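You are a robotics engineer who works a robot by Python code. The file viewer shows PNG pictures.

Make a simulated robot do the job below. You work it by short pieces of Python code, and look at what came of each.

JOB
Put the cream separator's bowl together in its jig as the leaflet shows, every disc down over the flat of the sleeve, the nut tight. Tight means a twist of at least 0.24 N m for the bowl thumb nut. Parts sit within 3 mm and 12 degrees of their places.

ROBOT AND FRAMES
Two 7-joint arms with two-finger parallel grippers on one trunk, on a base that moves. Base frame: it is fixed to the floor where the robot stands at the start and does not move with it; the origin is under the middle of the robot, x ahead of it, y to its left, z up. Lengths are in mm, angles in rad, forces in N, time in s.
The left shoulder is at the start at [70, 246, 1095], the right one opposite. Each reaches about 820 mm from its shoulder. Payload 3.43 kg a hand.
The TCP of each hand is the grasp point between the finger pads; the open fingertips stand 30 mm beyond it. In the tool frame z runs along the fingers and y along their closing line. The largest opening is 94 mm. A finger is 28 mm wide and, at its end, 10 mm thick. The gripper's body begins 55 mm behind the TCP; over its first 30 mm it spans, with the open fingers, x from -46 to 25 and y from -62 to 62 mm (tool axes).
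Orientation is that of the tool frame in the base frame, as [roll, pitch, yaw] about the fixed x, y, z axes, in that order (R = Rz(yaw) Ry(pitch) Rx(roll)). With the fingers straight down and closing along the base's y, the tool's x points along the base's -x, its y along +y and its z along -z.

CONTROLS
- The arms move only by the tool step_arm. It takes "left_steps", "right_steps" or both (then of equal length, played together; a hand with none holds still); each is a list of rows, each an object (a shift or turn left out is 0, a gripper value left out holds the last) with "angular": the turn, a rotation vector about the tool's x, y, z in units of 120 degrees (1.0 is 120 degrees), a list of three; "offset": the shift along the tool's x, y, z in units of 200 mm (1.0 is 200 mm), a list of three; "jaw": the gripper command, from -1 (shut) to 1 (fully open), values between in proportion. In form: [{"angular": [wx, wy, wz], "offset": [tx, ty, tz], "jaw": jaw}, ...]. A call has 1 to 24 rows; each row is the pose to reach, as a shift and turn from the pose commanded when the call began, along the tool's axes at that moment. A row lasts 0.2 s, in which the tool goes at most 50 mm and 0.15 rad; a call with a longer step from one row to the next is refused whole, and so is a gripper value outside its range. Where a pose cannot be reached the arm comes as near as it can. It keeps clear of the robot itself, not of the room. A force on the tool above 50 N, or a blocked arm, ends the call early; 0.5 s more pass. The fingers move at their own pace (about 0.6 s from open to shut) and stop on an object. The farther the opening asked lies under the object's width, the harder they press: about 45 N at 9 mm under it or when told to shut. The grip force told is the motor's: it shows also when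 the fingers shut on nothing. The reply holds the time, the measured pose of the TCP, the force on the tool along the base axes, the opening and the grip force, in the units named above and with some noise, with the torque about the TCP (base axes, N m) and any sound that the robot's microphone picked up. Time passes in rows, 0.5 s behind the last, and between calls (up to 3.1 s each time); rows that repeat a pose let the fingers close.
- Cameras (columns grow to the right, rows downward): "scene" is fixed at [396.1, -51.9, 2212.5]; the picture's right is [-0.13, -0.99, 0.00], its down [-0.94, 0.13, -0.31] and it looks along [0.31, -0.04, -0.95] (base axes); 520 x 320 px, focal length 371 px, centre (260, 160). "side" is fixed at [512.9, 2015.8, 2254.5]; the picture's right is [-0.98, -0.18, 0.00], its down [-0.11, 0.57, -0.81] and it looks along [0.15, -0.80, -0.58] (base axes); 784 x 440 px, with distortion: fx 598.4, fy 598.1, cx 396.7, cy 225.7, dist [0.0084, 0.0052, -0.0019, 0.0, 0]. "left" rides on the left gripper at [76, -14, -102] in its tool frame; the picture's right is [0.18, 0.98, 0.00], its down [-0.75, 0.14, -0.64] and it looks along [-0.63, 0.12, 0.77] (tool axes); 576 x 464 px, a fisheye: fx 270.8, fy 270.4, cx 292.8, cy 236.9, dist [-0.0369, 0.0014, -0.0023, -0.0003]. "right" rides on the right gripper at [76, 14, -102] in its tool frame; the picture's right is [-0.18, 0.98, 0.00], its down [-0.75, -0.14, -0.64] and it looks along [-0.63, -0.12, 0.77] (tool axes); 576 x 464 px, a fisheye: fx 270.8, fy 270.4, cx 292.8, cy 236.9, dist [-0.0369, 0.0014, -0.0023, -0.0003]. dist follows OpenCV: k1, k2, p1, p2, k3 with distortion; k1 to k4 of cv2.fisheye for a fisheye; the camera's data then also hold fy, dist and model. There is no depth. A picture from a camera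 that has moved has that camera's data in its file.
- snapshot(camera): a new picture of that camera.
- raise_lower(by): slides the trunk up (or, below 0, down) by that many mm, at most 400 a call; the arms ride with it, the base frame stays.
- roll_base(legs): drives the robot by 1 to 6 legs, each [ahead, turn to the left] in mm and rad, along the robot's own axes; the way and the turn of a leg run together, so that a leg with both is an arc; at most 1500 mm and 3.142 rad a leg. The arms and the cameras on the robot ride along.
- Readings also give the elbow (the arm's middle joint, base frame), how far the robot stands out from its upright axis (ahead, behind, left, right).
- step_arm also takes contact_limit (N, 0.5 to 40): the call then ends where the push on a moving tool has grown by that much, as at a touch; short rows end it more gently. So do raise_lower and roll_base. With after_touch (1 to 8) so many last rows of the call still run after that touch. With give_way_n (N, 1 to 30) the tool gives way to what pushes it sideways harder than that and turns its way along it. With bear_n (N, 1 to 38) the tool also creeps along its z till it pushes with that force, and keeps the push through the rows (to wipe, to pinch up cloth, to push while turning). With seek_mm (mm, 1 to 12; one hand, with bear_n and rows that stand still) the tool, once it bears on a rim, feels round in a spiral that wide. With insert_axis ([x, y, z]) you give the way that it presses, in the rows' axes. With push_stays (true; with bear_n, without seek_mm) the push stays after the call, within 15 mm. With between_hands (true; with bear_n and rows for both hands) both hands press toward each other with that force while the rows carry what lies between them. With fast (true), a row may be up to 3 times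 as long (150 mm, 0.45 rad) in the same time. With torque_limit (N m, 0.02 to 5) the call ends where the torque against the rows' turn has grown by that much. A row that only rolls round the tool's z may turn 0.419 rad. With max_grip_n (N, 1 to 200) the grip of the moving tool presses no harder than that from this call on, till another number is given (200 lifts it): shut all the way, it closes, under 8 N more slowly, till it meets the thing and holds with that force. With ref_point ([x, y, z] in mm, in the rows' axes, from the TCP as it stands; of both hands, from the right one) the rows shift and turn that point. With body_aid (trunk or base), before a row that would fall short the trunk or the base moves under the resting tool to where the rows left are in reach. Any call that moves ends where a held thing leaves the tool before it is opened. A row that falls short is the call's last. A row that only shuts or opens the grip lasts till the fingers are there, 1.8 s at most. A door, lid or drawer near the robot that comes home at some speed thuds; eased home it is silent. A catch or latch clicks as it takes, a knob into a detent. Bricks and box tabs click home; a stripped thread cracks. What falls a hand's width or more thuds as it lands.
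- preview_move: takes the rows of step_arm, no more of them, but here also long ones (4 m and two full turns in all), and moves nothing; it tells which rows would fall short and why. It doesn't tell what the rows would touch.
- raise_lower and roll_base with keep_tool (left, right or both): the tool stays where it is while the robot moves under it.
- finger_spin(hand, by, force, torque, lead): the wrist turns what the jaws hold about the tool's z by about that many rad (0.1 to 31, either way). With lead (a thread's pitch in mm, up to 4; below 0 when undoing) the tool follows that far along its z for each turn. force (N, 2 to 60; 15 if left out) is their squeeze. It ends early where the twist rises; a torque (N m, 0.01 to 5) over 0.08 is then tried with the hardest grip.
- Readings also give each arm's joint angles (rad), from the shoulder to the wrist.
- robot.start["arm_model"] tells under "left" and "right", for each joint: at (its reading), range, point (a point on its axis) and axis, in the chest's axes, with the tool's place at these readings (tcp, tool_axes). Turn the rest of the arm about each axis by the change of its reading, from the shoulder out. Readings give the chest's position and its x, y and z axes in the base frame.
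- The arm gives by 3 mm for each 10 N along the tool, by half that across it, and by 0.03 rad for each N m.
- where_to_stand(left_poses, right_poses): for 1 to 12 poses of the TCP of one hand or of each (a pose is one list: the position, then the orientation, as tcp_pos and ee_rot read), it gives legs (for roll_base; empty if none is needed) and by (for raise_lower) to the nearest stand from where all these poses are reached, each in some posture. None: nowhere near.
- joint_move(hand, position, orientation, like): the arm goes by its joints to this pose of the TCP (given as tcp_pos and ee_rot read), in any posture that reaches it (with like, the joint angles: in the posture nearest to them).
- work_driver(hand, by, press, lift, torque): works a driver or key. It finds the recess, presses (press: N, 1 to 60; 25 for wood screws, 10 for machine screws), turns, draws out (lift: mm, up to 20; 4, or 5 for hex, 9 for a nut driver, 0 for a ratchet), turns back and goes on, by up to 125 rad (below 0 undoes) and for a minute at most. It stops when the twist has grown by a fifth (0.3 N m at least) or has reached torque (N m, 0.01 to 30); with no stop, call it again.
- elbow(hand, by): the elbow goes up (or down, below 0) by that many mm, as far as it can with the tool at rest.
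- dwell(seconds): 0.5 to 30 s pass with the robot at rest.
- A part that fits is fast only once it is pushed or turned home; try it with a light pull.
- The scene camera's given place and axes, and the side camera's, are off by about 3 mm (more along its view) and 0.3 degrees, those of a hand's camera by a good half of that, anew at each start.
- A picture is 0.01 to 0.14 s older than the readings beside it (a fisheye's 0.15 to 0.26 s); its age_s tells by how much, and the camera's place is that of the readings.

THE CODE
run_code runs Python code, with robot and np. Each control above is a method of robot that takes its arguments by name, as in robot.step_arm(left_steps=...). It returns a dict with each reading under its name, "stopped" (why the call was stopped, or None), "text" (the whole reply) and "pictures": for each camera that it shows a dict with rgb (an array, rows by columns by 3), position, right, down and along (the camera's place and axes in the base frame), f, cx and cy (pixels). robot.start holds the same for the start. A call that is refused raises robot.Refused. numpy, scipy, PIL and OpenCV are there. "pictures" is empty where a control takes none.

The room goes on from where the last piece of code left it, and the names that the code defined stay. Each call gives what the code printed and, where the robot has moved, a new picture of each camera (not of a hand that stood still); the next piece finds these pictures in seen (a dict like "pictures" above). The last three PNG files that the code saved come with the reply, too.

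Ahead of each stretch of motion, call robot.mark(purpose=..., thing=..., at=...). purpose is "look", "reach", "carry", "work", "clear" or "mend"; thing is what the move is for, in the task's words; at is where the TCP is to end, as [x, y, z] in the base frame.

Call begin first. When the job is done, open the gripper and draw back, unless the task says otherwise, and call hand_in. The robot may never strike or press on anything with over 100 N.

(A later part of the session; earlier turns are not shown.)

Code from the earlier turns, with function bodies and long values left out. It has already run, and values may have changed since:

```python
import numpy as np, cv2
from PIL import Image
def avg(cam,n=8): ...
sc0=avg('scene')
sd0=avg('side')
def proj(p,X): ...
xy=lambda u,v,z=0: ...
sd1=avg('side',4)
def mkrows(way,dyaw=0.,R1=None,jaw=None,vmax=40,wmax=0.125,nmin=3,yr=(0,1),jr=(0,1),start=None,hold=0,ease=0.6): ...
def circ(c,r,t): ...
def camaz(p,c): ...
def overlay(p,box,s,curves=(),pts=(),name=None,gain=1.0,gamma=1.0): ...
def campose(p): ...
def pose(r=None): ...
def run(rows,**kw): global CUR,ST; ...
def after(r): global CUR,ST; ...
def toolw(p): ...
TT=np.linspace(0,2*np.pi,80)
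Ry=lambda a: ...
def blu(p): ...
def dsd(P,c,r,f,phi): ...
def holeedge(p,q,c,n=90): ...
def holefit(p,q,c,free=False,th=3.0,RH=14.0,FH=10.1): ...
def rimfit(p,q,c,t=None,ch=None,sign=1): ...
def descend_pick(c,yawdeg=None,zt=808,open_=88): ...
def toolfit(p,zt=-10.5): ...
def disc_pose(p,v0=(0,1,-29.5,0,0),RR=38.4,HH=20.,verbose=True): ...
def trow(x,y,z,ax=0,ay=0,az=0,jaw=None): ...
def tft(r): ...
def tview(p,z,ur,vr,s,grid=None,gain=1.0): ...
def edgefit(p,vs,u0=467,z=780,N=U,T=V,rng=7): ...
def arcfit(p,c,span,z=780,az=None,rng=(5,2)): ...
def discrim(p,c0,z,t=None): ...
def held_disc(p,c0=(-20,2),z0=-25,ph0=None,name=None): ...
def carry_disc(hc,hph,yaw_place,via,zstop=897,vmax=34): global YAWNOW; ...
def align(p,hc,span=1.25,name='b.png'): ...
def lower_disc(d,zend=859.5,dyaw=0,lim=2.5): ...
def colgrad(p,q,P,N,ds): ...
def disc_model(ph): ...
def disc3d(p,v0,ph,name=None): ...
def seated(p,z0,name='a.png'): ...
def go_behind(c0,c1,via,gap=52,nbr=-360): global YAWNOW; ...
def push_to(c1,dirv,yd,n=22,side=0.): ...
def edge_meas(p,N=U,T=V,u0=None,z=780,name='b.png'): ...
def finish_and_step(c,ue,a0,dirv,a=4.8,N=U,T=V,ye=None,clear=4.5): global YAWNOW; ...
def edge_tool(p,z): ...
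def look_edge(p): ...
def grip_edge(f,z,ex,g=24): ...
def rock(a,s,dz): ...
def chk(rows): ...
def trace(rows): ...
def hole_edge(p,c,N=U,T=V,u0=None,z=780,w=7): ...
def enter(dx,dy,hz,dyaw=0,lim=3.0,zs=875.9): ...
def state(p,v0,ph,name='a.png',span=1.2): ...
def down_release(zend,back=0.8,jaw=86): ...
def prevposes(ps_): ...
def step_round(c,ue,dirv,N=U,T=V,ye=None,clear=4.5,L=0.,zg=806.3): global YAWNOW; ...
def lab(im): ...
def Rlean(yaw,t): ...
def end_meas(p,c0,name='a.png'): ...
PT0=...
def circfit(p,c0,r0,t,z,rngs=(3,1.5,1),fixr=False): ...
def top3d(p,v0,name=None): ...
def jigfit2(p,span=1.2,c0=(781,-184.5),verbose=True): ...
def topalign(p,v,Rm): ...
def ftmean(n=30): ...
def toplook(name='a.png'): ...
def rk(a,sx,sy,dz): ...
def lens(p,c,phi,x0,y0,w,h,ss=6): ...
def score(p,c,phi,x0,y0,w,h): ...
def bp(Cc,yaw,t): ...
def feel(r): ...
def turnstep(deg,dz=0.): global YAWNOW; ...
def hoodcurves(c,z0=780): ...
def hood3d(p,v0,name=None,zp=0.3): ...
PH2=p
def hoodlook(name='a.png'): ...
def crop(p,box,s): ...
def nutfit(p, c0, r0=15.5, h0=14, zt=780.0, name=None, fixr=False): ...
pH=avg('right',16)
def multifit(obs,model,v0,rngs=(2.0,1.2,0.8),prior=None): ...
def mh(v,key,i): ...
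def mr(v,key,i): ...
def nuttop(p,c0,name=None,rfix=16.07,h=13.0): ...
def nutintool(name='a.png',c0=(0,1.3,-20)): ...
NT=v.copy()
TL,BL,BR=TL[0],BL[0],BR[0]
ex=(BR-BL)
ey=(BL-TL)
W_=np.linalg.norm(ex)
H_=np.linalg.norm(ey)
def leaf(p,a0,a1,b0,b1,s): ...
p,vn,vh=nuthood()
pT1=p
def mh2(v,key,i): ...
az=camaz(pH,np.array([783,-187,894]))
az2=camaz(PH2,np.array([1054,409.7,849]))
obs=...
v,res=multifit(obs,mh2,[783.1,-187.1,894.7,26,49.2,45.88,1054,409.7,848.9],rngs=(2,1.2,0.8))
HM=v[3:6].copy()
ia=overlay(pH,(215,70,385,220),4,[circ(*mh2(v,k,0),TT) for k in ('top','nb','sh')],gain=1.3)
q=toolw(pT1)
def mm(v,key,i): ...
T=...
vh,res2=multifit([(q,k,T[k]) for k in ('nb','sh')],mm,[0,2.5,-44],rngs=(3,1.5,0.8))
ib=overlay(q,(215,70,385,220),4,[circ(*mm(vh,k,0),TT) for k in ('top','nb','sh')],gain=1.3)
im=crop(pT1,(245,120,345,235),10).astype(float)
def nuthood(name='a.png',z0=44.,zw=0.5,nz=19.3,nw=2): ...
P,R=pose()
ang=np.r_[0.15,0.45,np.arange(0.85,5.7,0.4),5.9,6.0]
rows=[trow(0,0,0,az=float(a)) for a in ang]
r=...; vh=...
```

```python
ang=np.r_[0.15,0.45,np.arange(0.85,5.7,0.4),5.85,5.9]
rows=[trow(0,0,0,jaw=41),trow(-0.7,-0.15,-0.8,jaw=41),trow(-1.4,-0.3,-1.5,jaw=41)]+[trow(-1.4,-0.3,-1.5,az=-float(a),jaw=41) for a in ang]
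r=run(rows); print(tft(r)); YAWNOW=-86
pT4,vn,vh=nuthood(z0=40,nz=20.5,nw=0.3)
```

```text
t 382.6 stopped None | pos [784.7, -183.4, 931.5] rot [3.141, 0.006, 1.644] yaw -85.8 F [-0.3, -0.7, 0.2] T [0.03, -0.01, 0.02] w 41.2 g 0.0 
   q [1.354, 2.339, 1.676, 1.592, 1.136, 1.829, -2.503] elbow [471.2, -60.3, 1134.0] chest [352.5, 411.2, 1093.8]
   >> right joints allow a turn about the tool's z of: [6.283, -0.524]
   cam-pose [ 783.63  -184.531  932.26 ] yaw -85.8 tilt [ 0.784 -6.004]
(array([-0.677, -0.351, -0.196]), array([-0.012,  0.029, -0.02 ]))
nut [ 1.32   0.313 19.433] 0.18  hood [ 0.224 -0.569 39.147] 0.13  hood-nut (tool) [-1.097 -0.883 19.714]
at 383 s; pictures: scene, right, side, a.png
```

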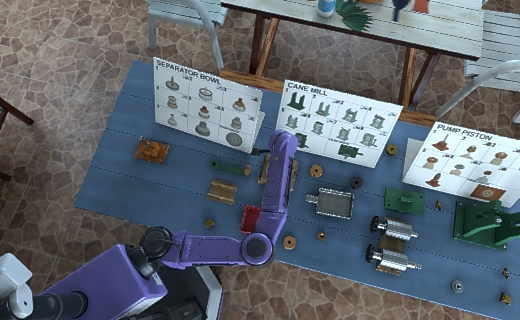

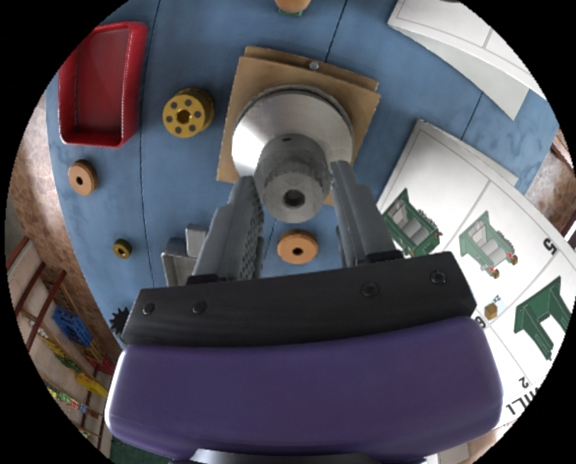

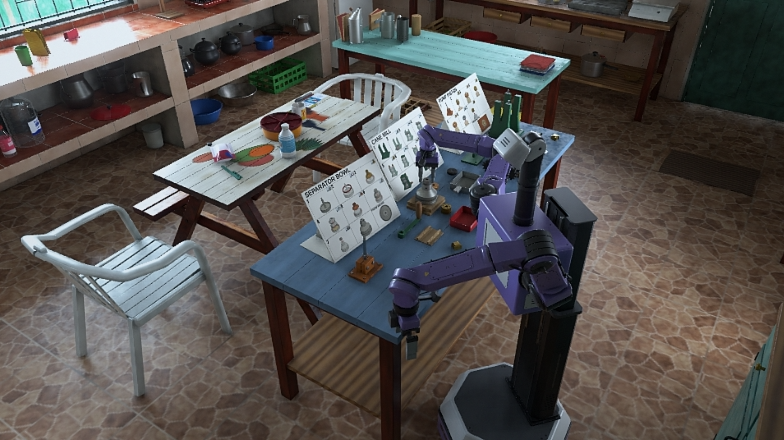

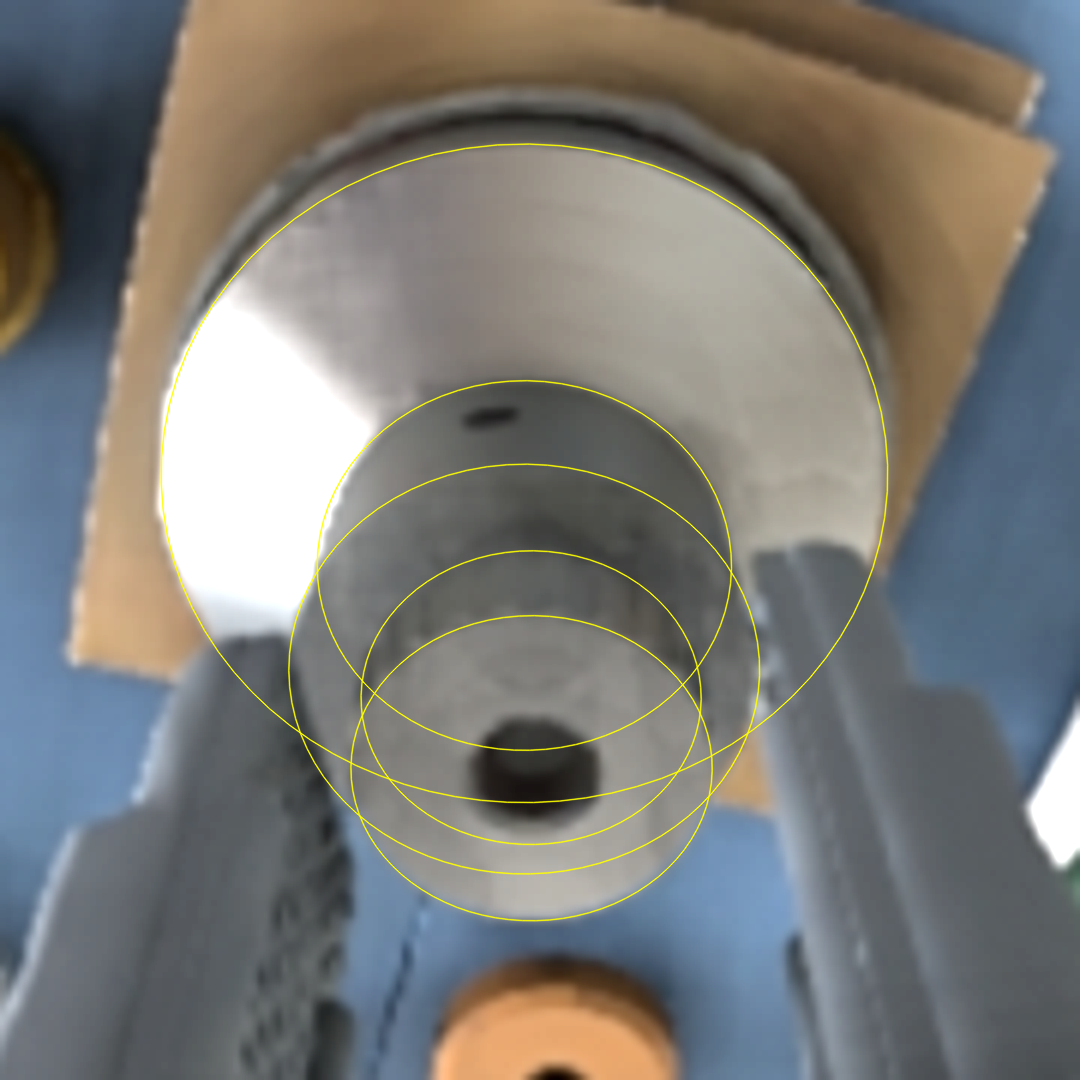

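```python
P,R=pose()
robot.mark(purpose='work',thing='bowl thumb nut',at=[float(P[0]),float(P[1]),928.5])
r=robot.finger_spin(hand='right',by=12.6,force=15,torque=0.38,lead=1.5)
print(r['text']); after(r)
pT5,vn,vh=nuthood(z0=36,nz=20,nw=0.3)
```

```text
time_s: 423.7
left_tcp_pos: [694.3, 880.1, 1053.9]
left_ee_rot: [3.14, 0.0, -2.682]
left_force: [0.5, 0.2, 0.4]
left_mean force: [0.26, -0.1, 0.15]
left_ft_torque: [-0.01, 0.0, 0.0]
left_width: 94.3
left_grasp_force: 0.0
left_joint angles: [2.761, 0.351, 0.23, 1.649, -0.028, -1.428, 0.67]
left_elbow: [381.9, 806.1, 1338.1]
right_tcp_pos: [782.3, -184.6, 929.4]
right_ee_rot: [3.138, -0.009, -1.532]
right_force: [0.3, -0.3, -0.1]
right_mean force: [0.16, -0.35, 0.2]
right_ft_torque: [-0.02, -0.02, 0.02]
right_width: 48.5
right_grasp_force: 0.0
right_joint angles: [1.836, 2.318, 1.602, 1.595, 0.569, 2.258, 0.429]
right_elbow: [480.4, -63.4, 1048.6]
trunk travel left (down, up): [-674.0, 166.0]
robot x, y, heading: [354.0, 414.3, 0.46]
stands out: [573.0, 272.0, 407.0, 814.0]
chest position: [352.6, 411.2, 1093.8]
chest axes: [[0.8958, 0.4445, -0.0001], [-0.4445, 0.8958, 0.0001], [0.0001, -0.0001, 1.0]]
fingers rolled: 12.601
strokes: 5
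t 423.7 stopped None | pos [782.3, -184.6, 929.4] rot [3.138, -0.009, -1.532] yaw 92.2 F [0.3, -0.3, -0.1] T [-0.02, -0.02, 0.02] w 48.5 g 0.0 
   q [1.836, 2.318, 1.602, 1.595, 0.569, 2.258, 0.429] elbow [480.4, -63.4, 1048.6] chest [352.6, 411.2, 1093.8]
   >> fingers rolled: 12.601
   >> strokes: 5
   cam-pose [ 781.513 -184.332  930.059] yaw 92.3 tilt [ -0.043 -10.994]
nut [ 1.634  1.601 20.356] 0.23  hood [-0.195  2.332 37.798] 0.14  hood-nut (tool) [-1.829  0.731 17.442]
at 424 s; pictures: scene, right, side, a.png
```

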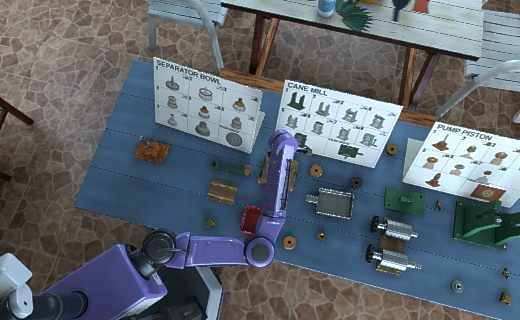

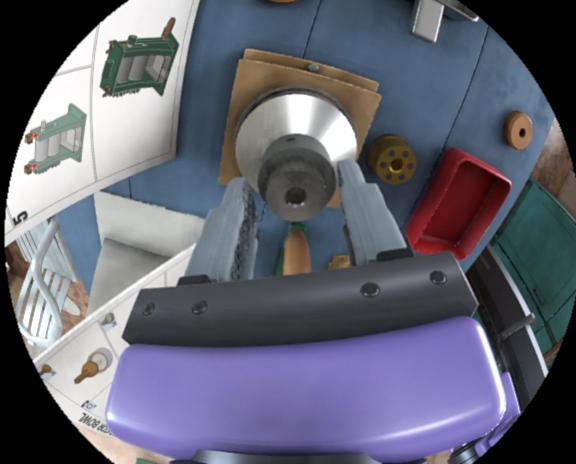

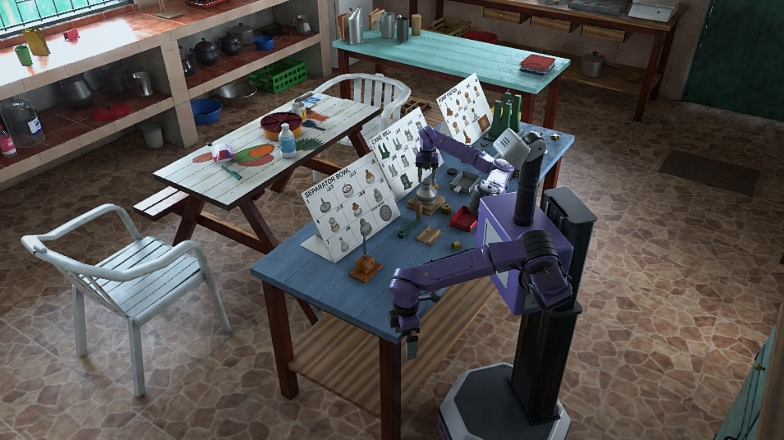

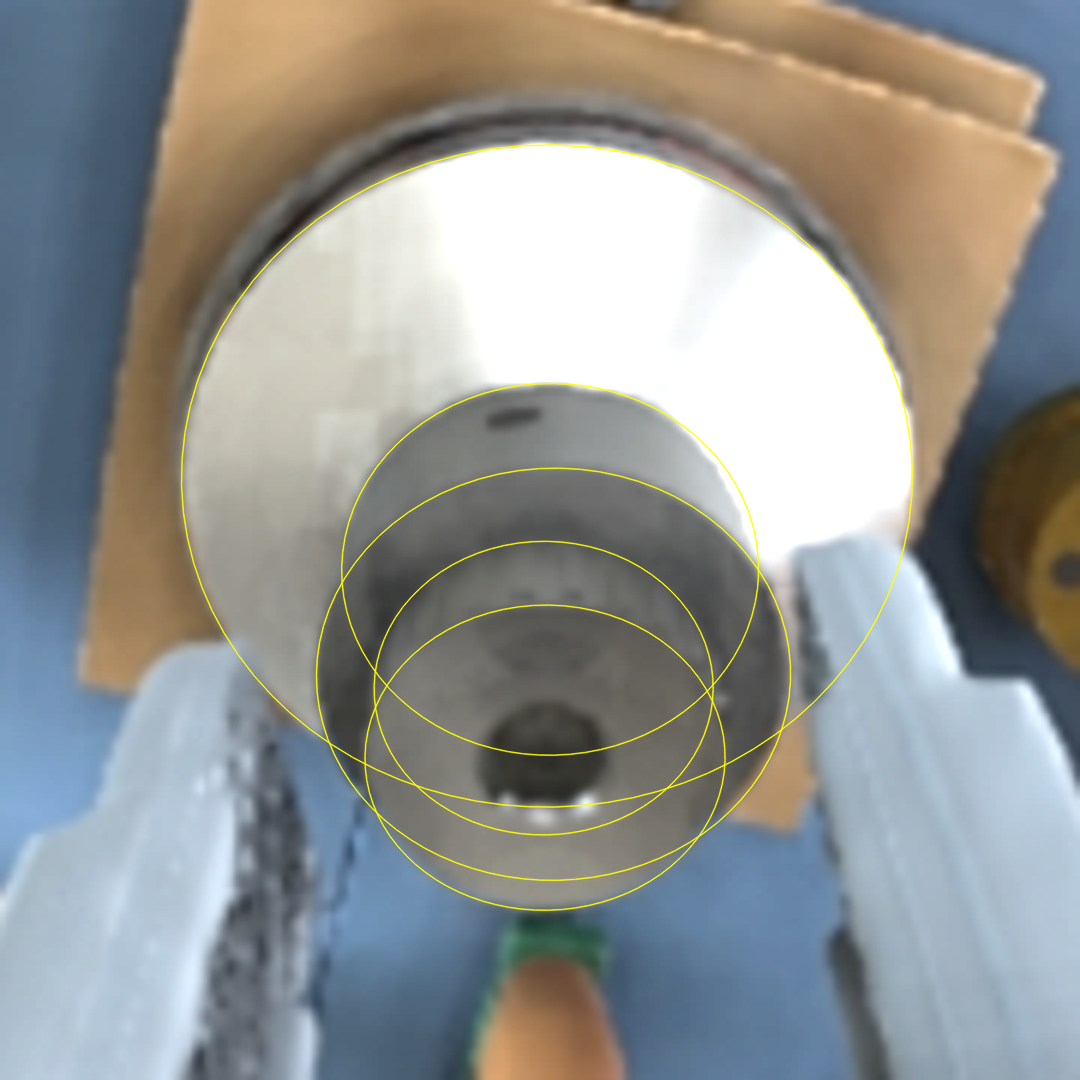

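```python
robot.mark(purpose='work',thing='bowl thumb nut',at=[782.5,-184.5,925.5])
r=robot.finger_spin(hand='right',by=22,force=15,torque=0.38,lead=1.5)
print(r['text']); after(r)
pT6,vn,vh=nuthood(z0=33.5,nz=20.5,nw=0.3)
```

```text
time_s: 473.2
left_tcp_pos: [694.3, 880.0, 1053.9]
left_ee_rot: [3.14, 0.0, -2.682]
left_force: [-0.4, 0.4, -0.5]
left_mean force: [0.05, 0.05, -0.08]
left_ft_torque: [-0.01, 0.0, -0.02]
left_width: 94.3
left_grasp_force: 0.1
left_joint angles: [2.761, 0.351, 0.23, 1.649, -0.028, -1.428, 0.67]
left_elbow: [381.9, 806.1, 1338.1]
right_tcp_pos: [782.7, -184.3, 932.3]
right_ee_rot: [3.139, -0.013, -2.087]
right_force: [-0.3, 0.2, 0.0]
right_mean force: [0.4, 0.27, -0.11]
right_ft_torque: [-0.02, 0.0, 0.0]
right_width: 48.5
right_grasp_force: 0.0
right_joint angles: [1.941, 2.311, 1.588, 1.592, 0.412, 2.377, 0.892]
right_elbow: [486.0, -57.5, 1033.0]
trunk travel left (down, up): [-674.0, 166.0]
robot x, y, heading: [354.0, 414.3, 0.46]
stands out: [573.0, 272.0, 407.0, 778.0]
chest position: [352.5, 411.2, 1093.8]
chest axes: [[0.8959, 0.4443, -0.0001], [-0.4443, 0.8959, 0.0001], [0.0001, -0.0001, 1.0]]
fingers rolled: 9.844
strokes: 6
stopped: the twist at the wrist rose to the torque asked for
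t 473.2 stopped the twist at the wrist rose to the torque asked for | pos [782.7, -184.3, 932.3] rot [3.139, -0.013, -2.087] yaw 60.4 F [-0.3, 0.2, 0.0] T [-0.02, 0.0, 0.0] w 48.5 g 0.0 
   q [1.941, 2.311, 1.588, 1.592, 0.412, 2.377, 0.892] elbow [486.0, -57.5, 1033.0] chest [352.5, 411.2, 1093.8]
   >> fingers rolled: 9.844
   >> strokes: 6
   >> stopped: the twist at the wrist rose to the torque asked for
   cam-pose [ 781.382 -184.746  930.125] yaw 60.4 tilt [ -9.924 -13.309]
nut [ 1.139  1.572 22.591] 0.28  hood [-1.047  1.811 39.311] 0.13  hood-nut (tool) [-2.186  0.239 16.719]
at 473 s; pictures: scene, right, side, a.png
```

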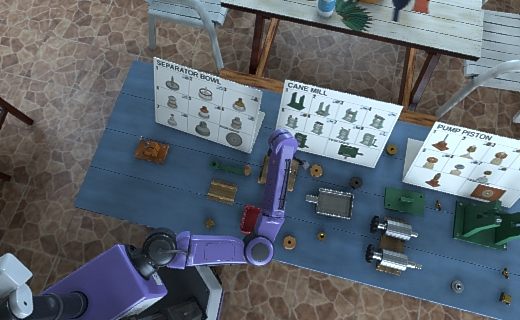

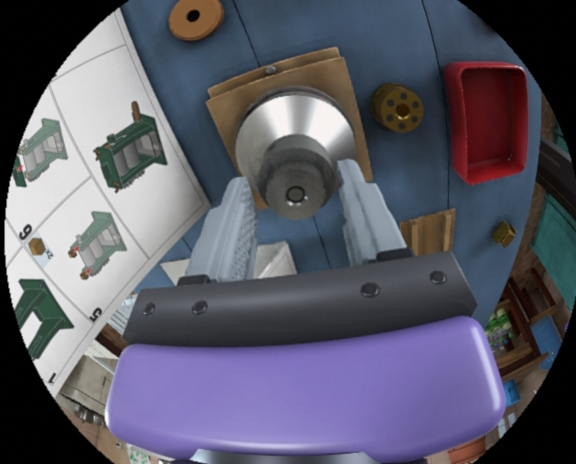

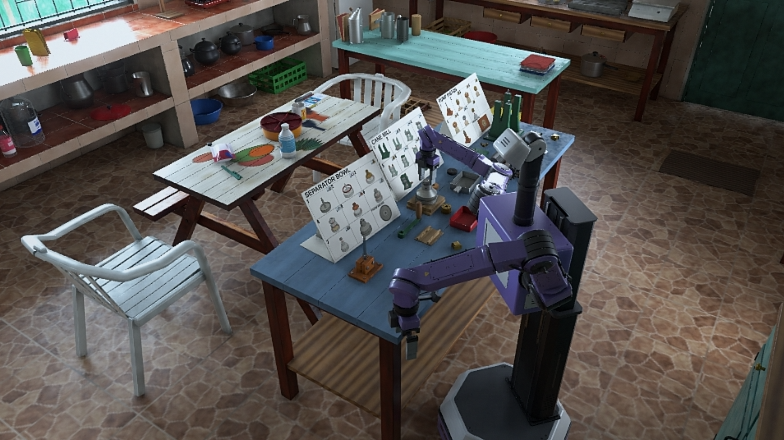

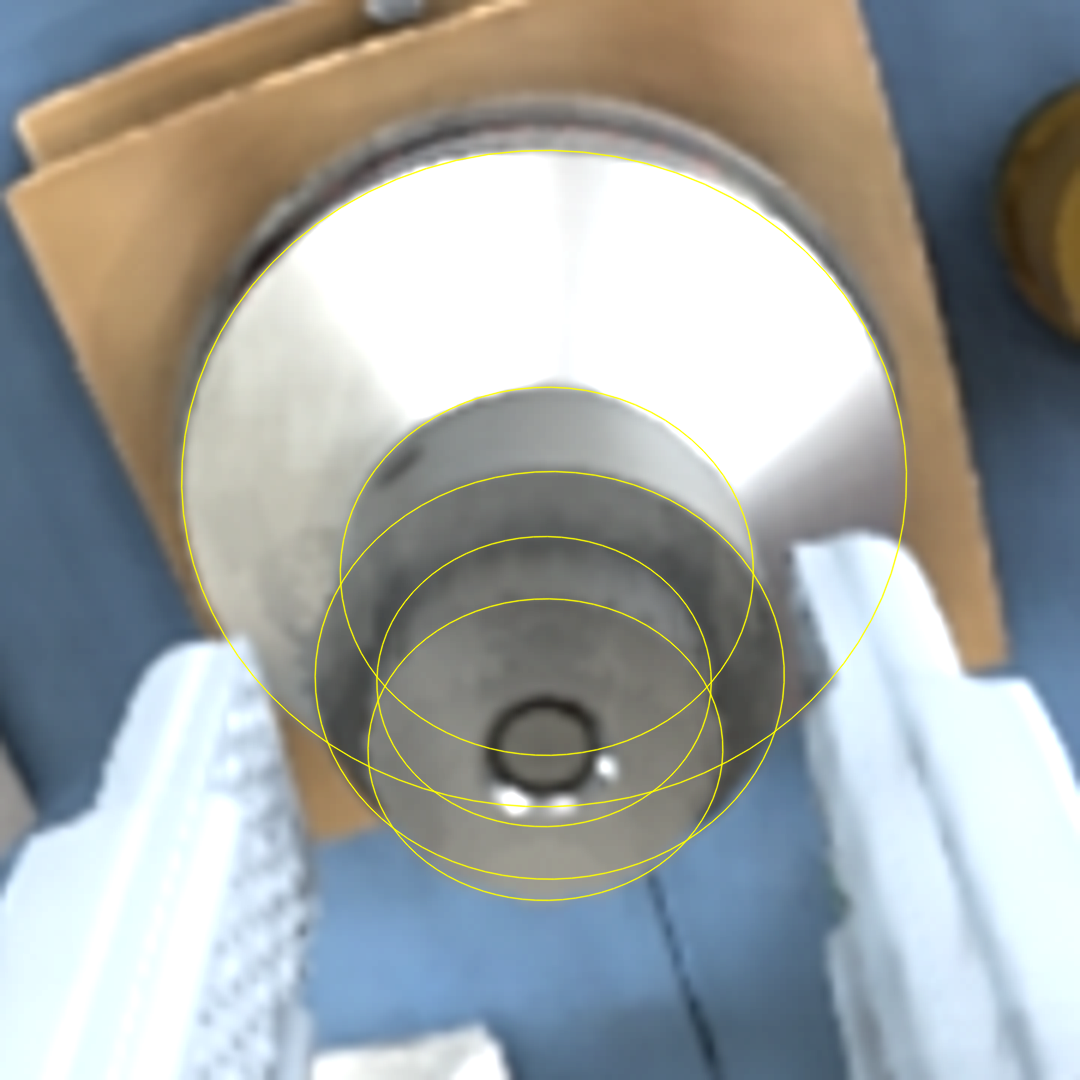

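```python
def stackfit(p,name=None,zn0=906.5,zh0=893.5):
    az=camaz(p,np.array([783,-185,890.]))
    def m(v,key,i):
        c=np.array([v[0],v[1],0.])
        return {'nut':(c+[0,0,v[2]],16.0),'top':(c+[0,0,v[3]],23.4),'nb':(c+[0,0,v[3]-HM[0]],23.4),'sh':(c+[0,0,v[3]-HM[1]],HM[2]),'rim':(c+[0,0,v[4]],50.1)}[key]
    T={'nut':np.r_[az+np.pi+np.linspace(-1.2,1.2,50),az+np.linspace(-1.0,1.0,30)],'top':az+np.linspace(-1.6,1.6,60),'nb':az+np.linspace(-1.1,1.1,50),'sh':az+np.linspace(-1.5,1.5,80),'rim':az+np.linspace(-1.0,1.0,50)}
    P,R=campose(p); c0=P+R@np.array([-0.5,1.6,37]) 
    v,res=multifit([(p,k,T[k]) for k in T],m,[c0[0],c0[1],zn0,zh0,827.3],rngs=(2.5,1.5,0.8,0.8)); print(v,'res %.2f'%res,'nut top - hood top %.1f'%(v[2]-v[3]),'hood top - rim %.1f'%(v[3]-v[4]))
    if name: overlay(p,(205,70,385,250),6,[circ(*m(v,k,0),TT) for k in T],gain=1.3,name=name)
    return v
p=avg('right',20); stackfit(p,'a.png')
stackfit(pT5,zn0=909); stackfit(pT4,zn0=912)
im=crop(p,(250,135,340,230),11).astype(float); Image.fromarray(np.clip((im-30)*2.4,0,255).astype(np.uint8)).save('b.png')
```

```text
[ 779.627 -184.209  905.783  892.389  815.605] res 0.16 nut top - hood top 13.4 hood top - rim 76.8
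[ 779.429 -185.141  908.067  893.124  842.983] res 0.20 nut top - hood top 14.9 hood top - rim 50.1
[ 783.201 -184.768  910.76   893.117  845.711] res 0.24 nut top - hood top 17.6 hood top - rim 47.4
at 473 s; pictures: a.png, b.png
```

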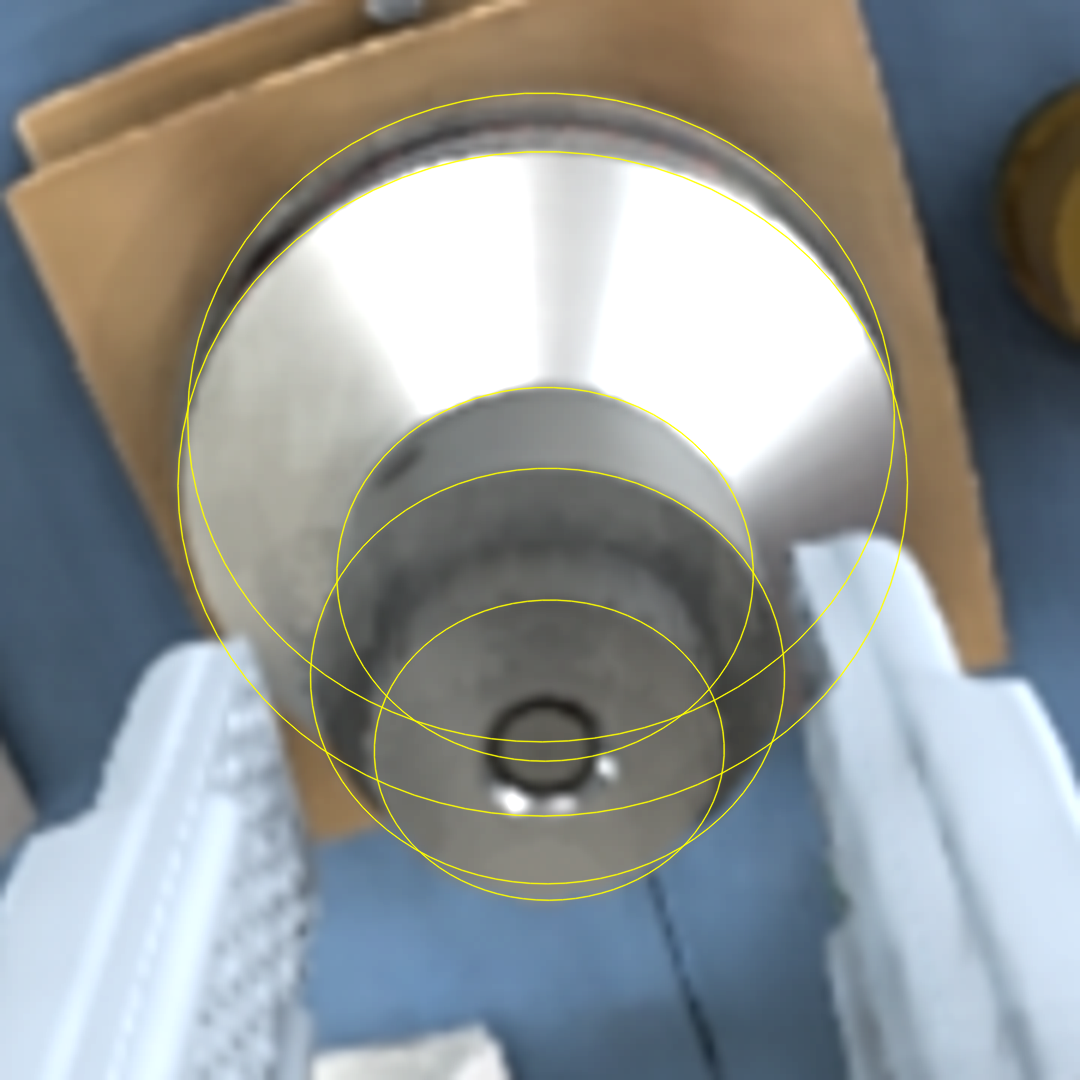

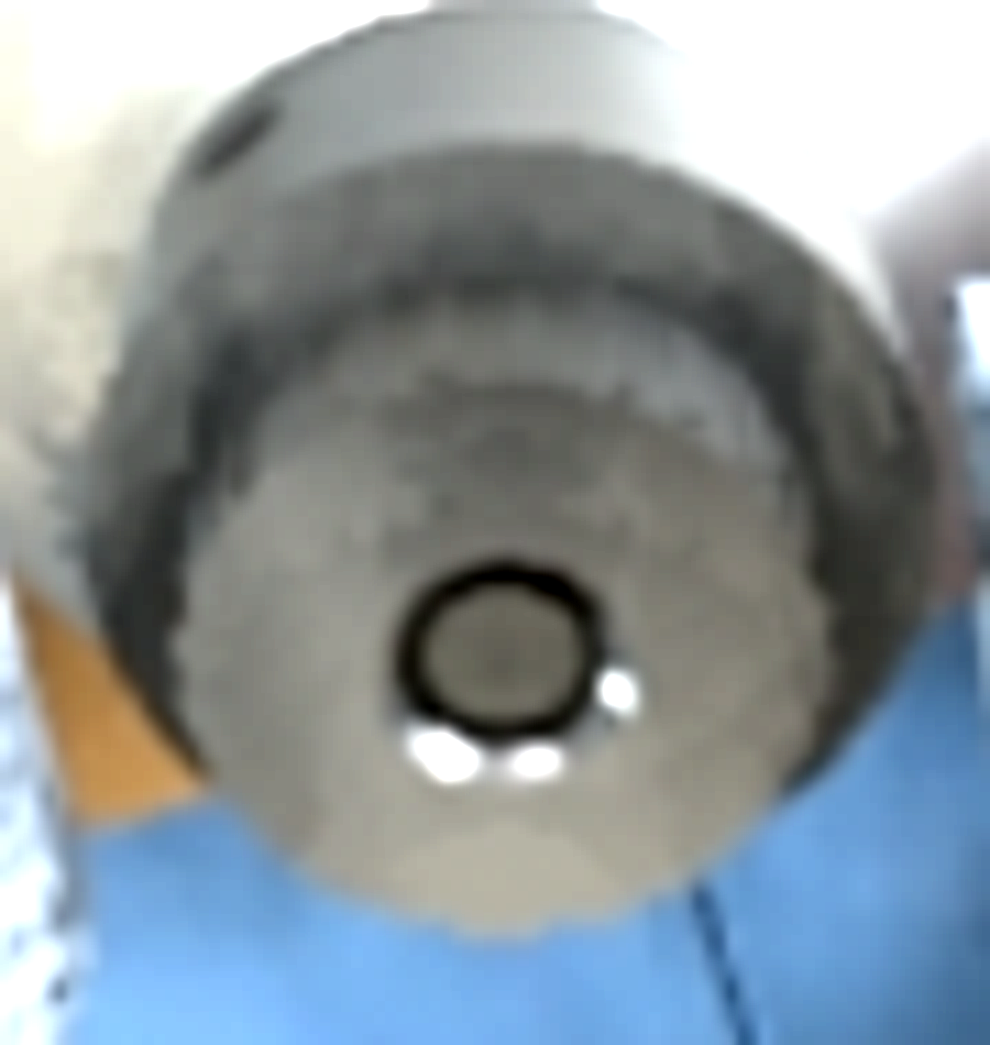

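```python
P,R=pose(); YAWNOW=60.4
end=xy(670,190,1040)
robot.mark(purpose='clear',thing='bowl thumb nut',at=[float(x) for x in end])
rows=mkrows([P+[0,0,45],xy(765,140,1015),end],dyaw=0.,jaw=94,vmax=32,jr=(0,0.6))
chk(rows); r=run(rows)
pF=avg('right',16); pd=avg('side',16); ps=avg('scene',16)
Image.fromarray(pF['rgb']).resize((1152,928),Image.BICUBIC).save('a.png')
Image.fromarray(np.vstack([crop(sd0,(240,110,590,340),3),crop(pd,(240,110,590,340),3)])).save('b.png')
Image.fromarray(np.vstack([crop(sc0,(60,50,520,320),3),crop(ps,(60,50,520,320),3)])).save('c.png')
```

```text
9 rows, max step 30.1 mm 0.002 rad
t 475.6 stopped None | pos [695.5, -80.1, 1042.7] rot [-3.141, 0.002, -2.089] yaw 60.3 F [0.5, 0.0, -0.1] T [-0.04, -0.03, 0.02] w 91.5 g 0.0 
   q [1.723, 2.56, 1.977, 2.066, 0.405, 2.855, 0.768] elbow [404.9, -43.5, 1073.8] chest [352.6, 411.1, 1094.1]
   >> right hand out of reach, approached as far as the arm can: row 9 (row 9: joint 2, 6 at its end (1 is at the shoulder); short by 5.0 mm and 0.0 rad)
   >> right joints allow a turn about the tool's z of: [2.094, -3.665]
   cam-pose [ 694.338  -80.288 1042.538] yaw 60.4 tilt [ 2.98  -1.875]
at 476 s; pictures: scene, right, side, a.png, b.png, c.png
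```

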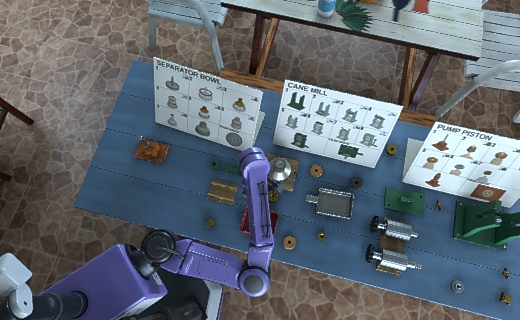

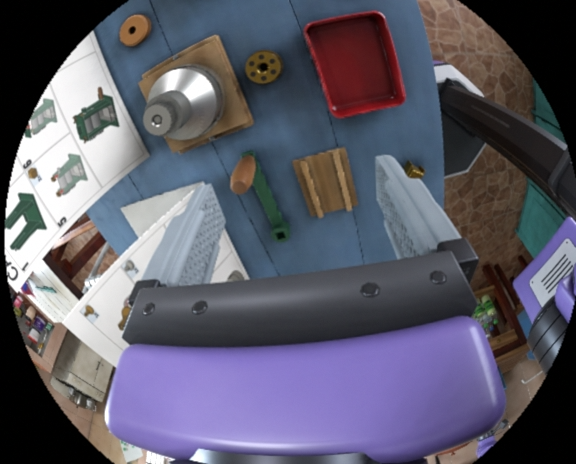

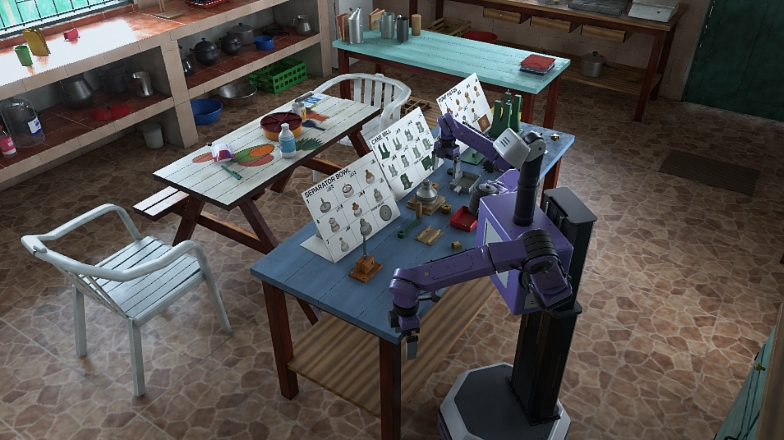

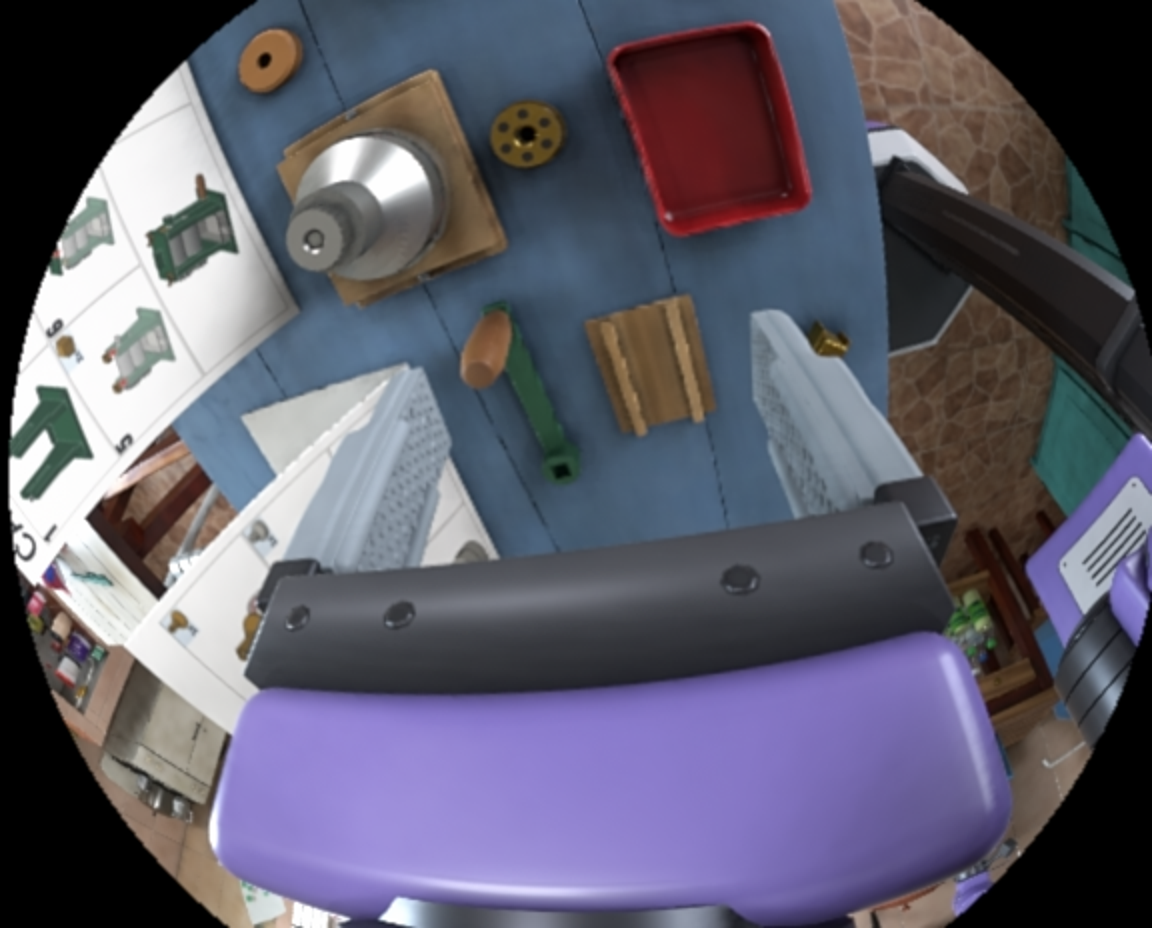

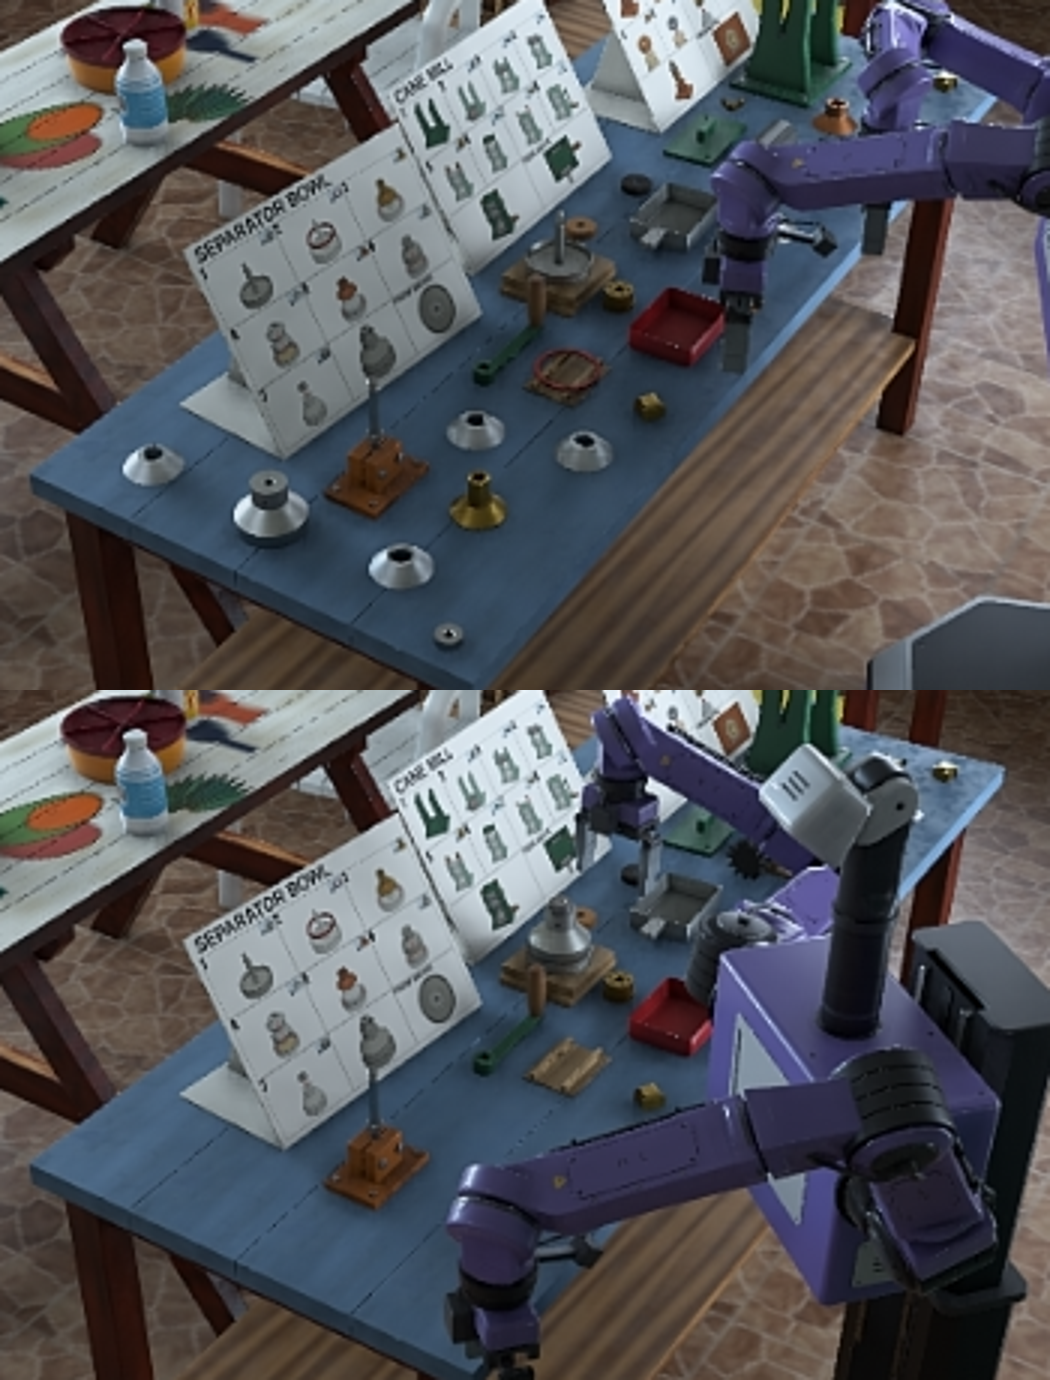

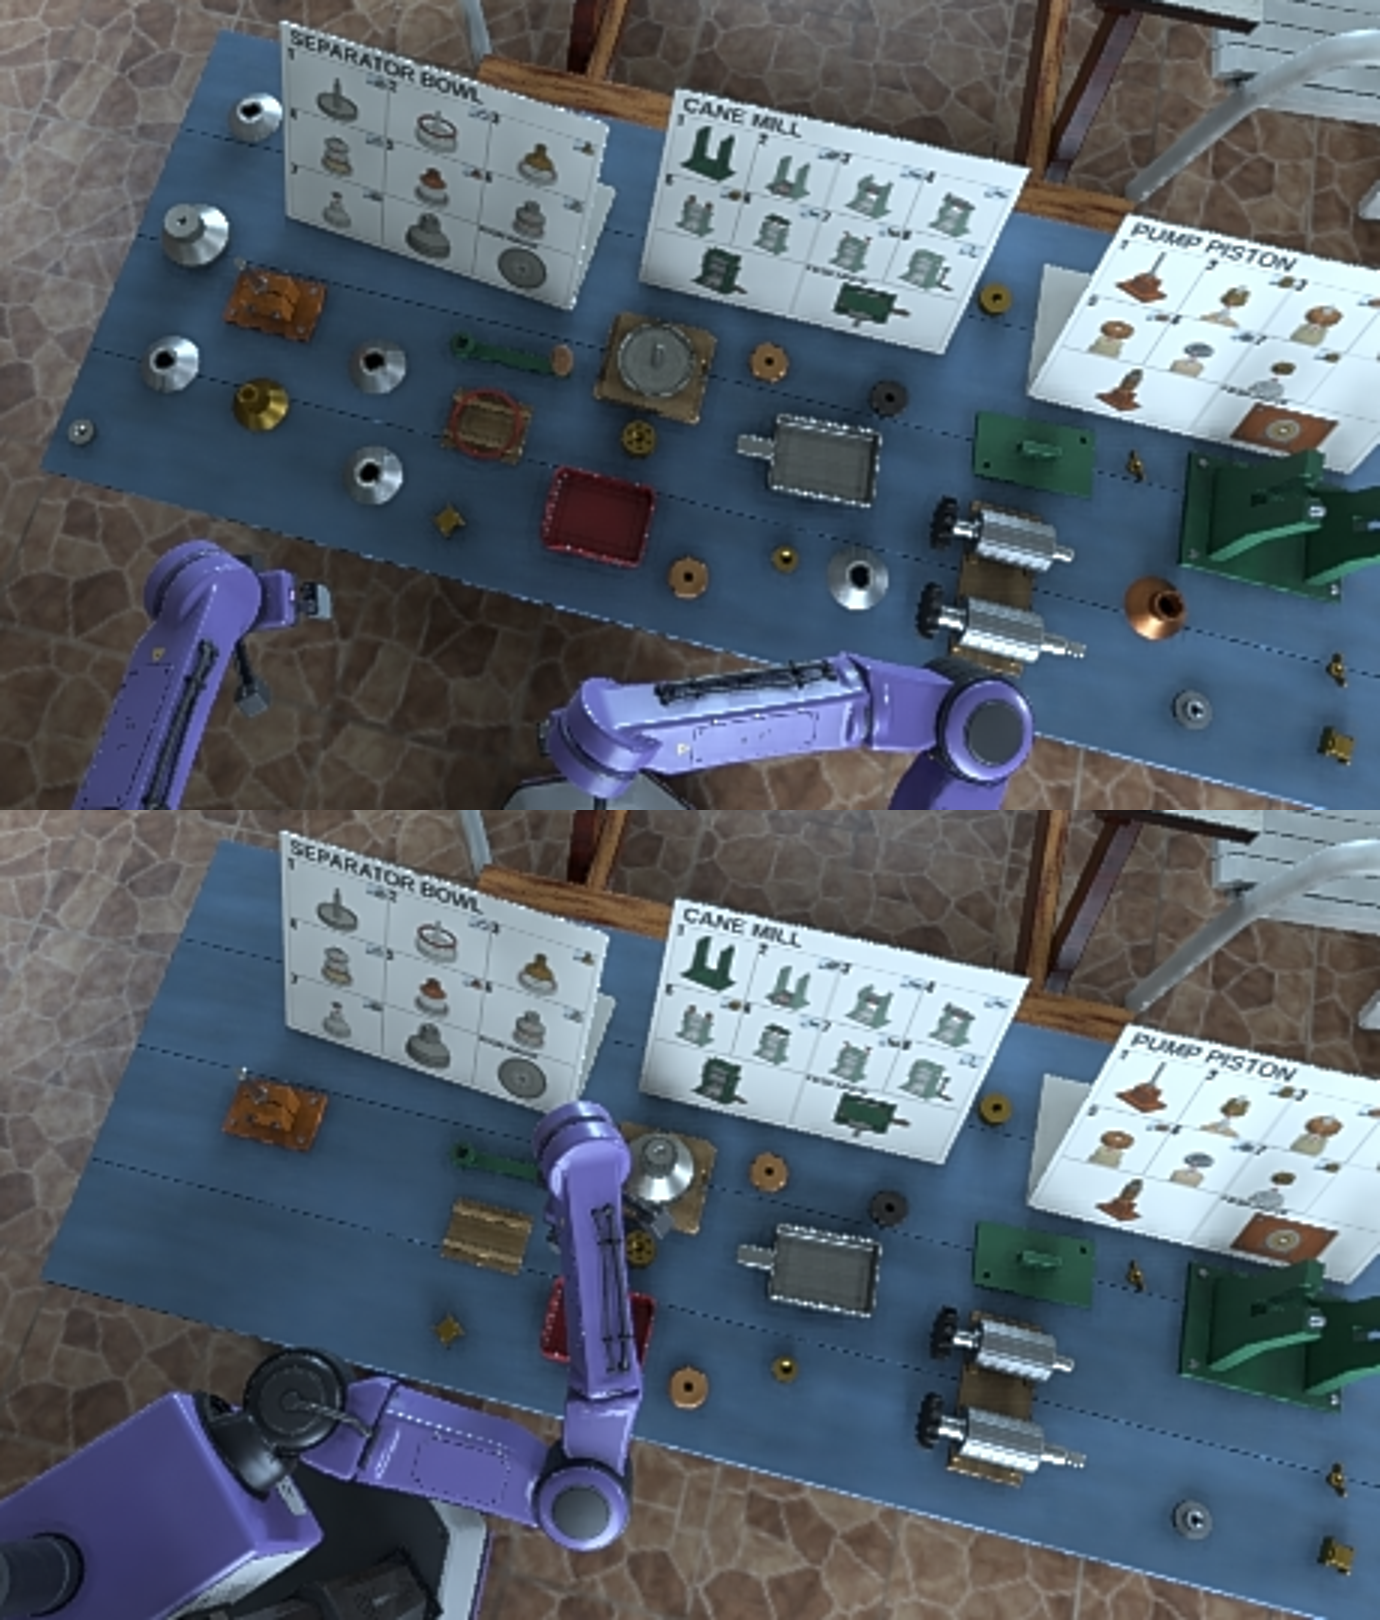

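```python
c=[]
for k,v_ in list(globals().items()):
    if isinstance(v_,dict) and 'rgb' in v_ and 'position' in v_ and v_['position'][2]>700:
        X=TL+0.28*ex+0.43*ey; e=proj(v_,np.array([X,X+ex/W_,X+ey/H_])); h,w=v_['rgb'].shape[:2]
        if 5<e[0,0]<w-5 and 5<e[0,1]<h-5 and v_['rgb'][int(e[0,1]),int(e[0,0])].mean()>90:
            a,b=e[1]-e[0],e[2]-e[0]; c.append((float(np.sqrt(abs(a[0]*b[1]-a[1]*b[0]))),k))
c=sorted(c,reverse=True)[:6]; print(c)
ims=[leaf(globals()[k],0.05,0.4,0.33,0.72,3.0) for s_,k in c]
while len(ims)<6: ims.append(ims[0]*0)
Image.fromarray(np.vstack([np.hstack(ims[:3]),np.hstack(ims[3:])])).save('a.png')
Image.fromarray(np.vstack([crop(pd,(430,90,590,200),6),crop(sd1,(430,90,590,200),6)])).save('b.png')
Image.fromarray(PT0['rgb']).resize((1152,928),Image.BICUBIC).save('c.png')
```

```text
[(0.8985222304465381, 'PN2'), (0.6634529100890865, 'R10'), (0.45056738822627934, 'pl'), (0.3738535922092349, 'L0'), (0.3615560380260292, 'pF'), (0.3615560380260292, 'CUR')]
at 476 s; pictures: a.png, b.png, c.png
```

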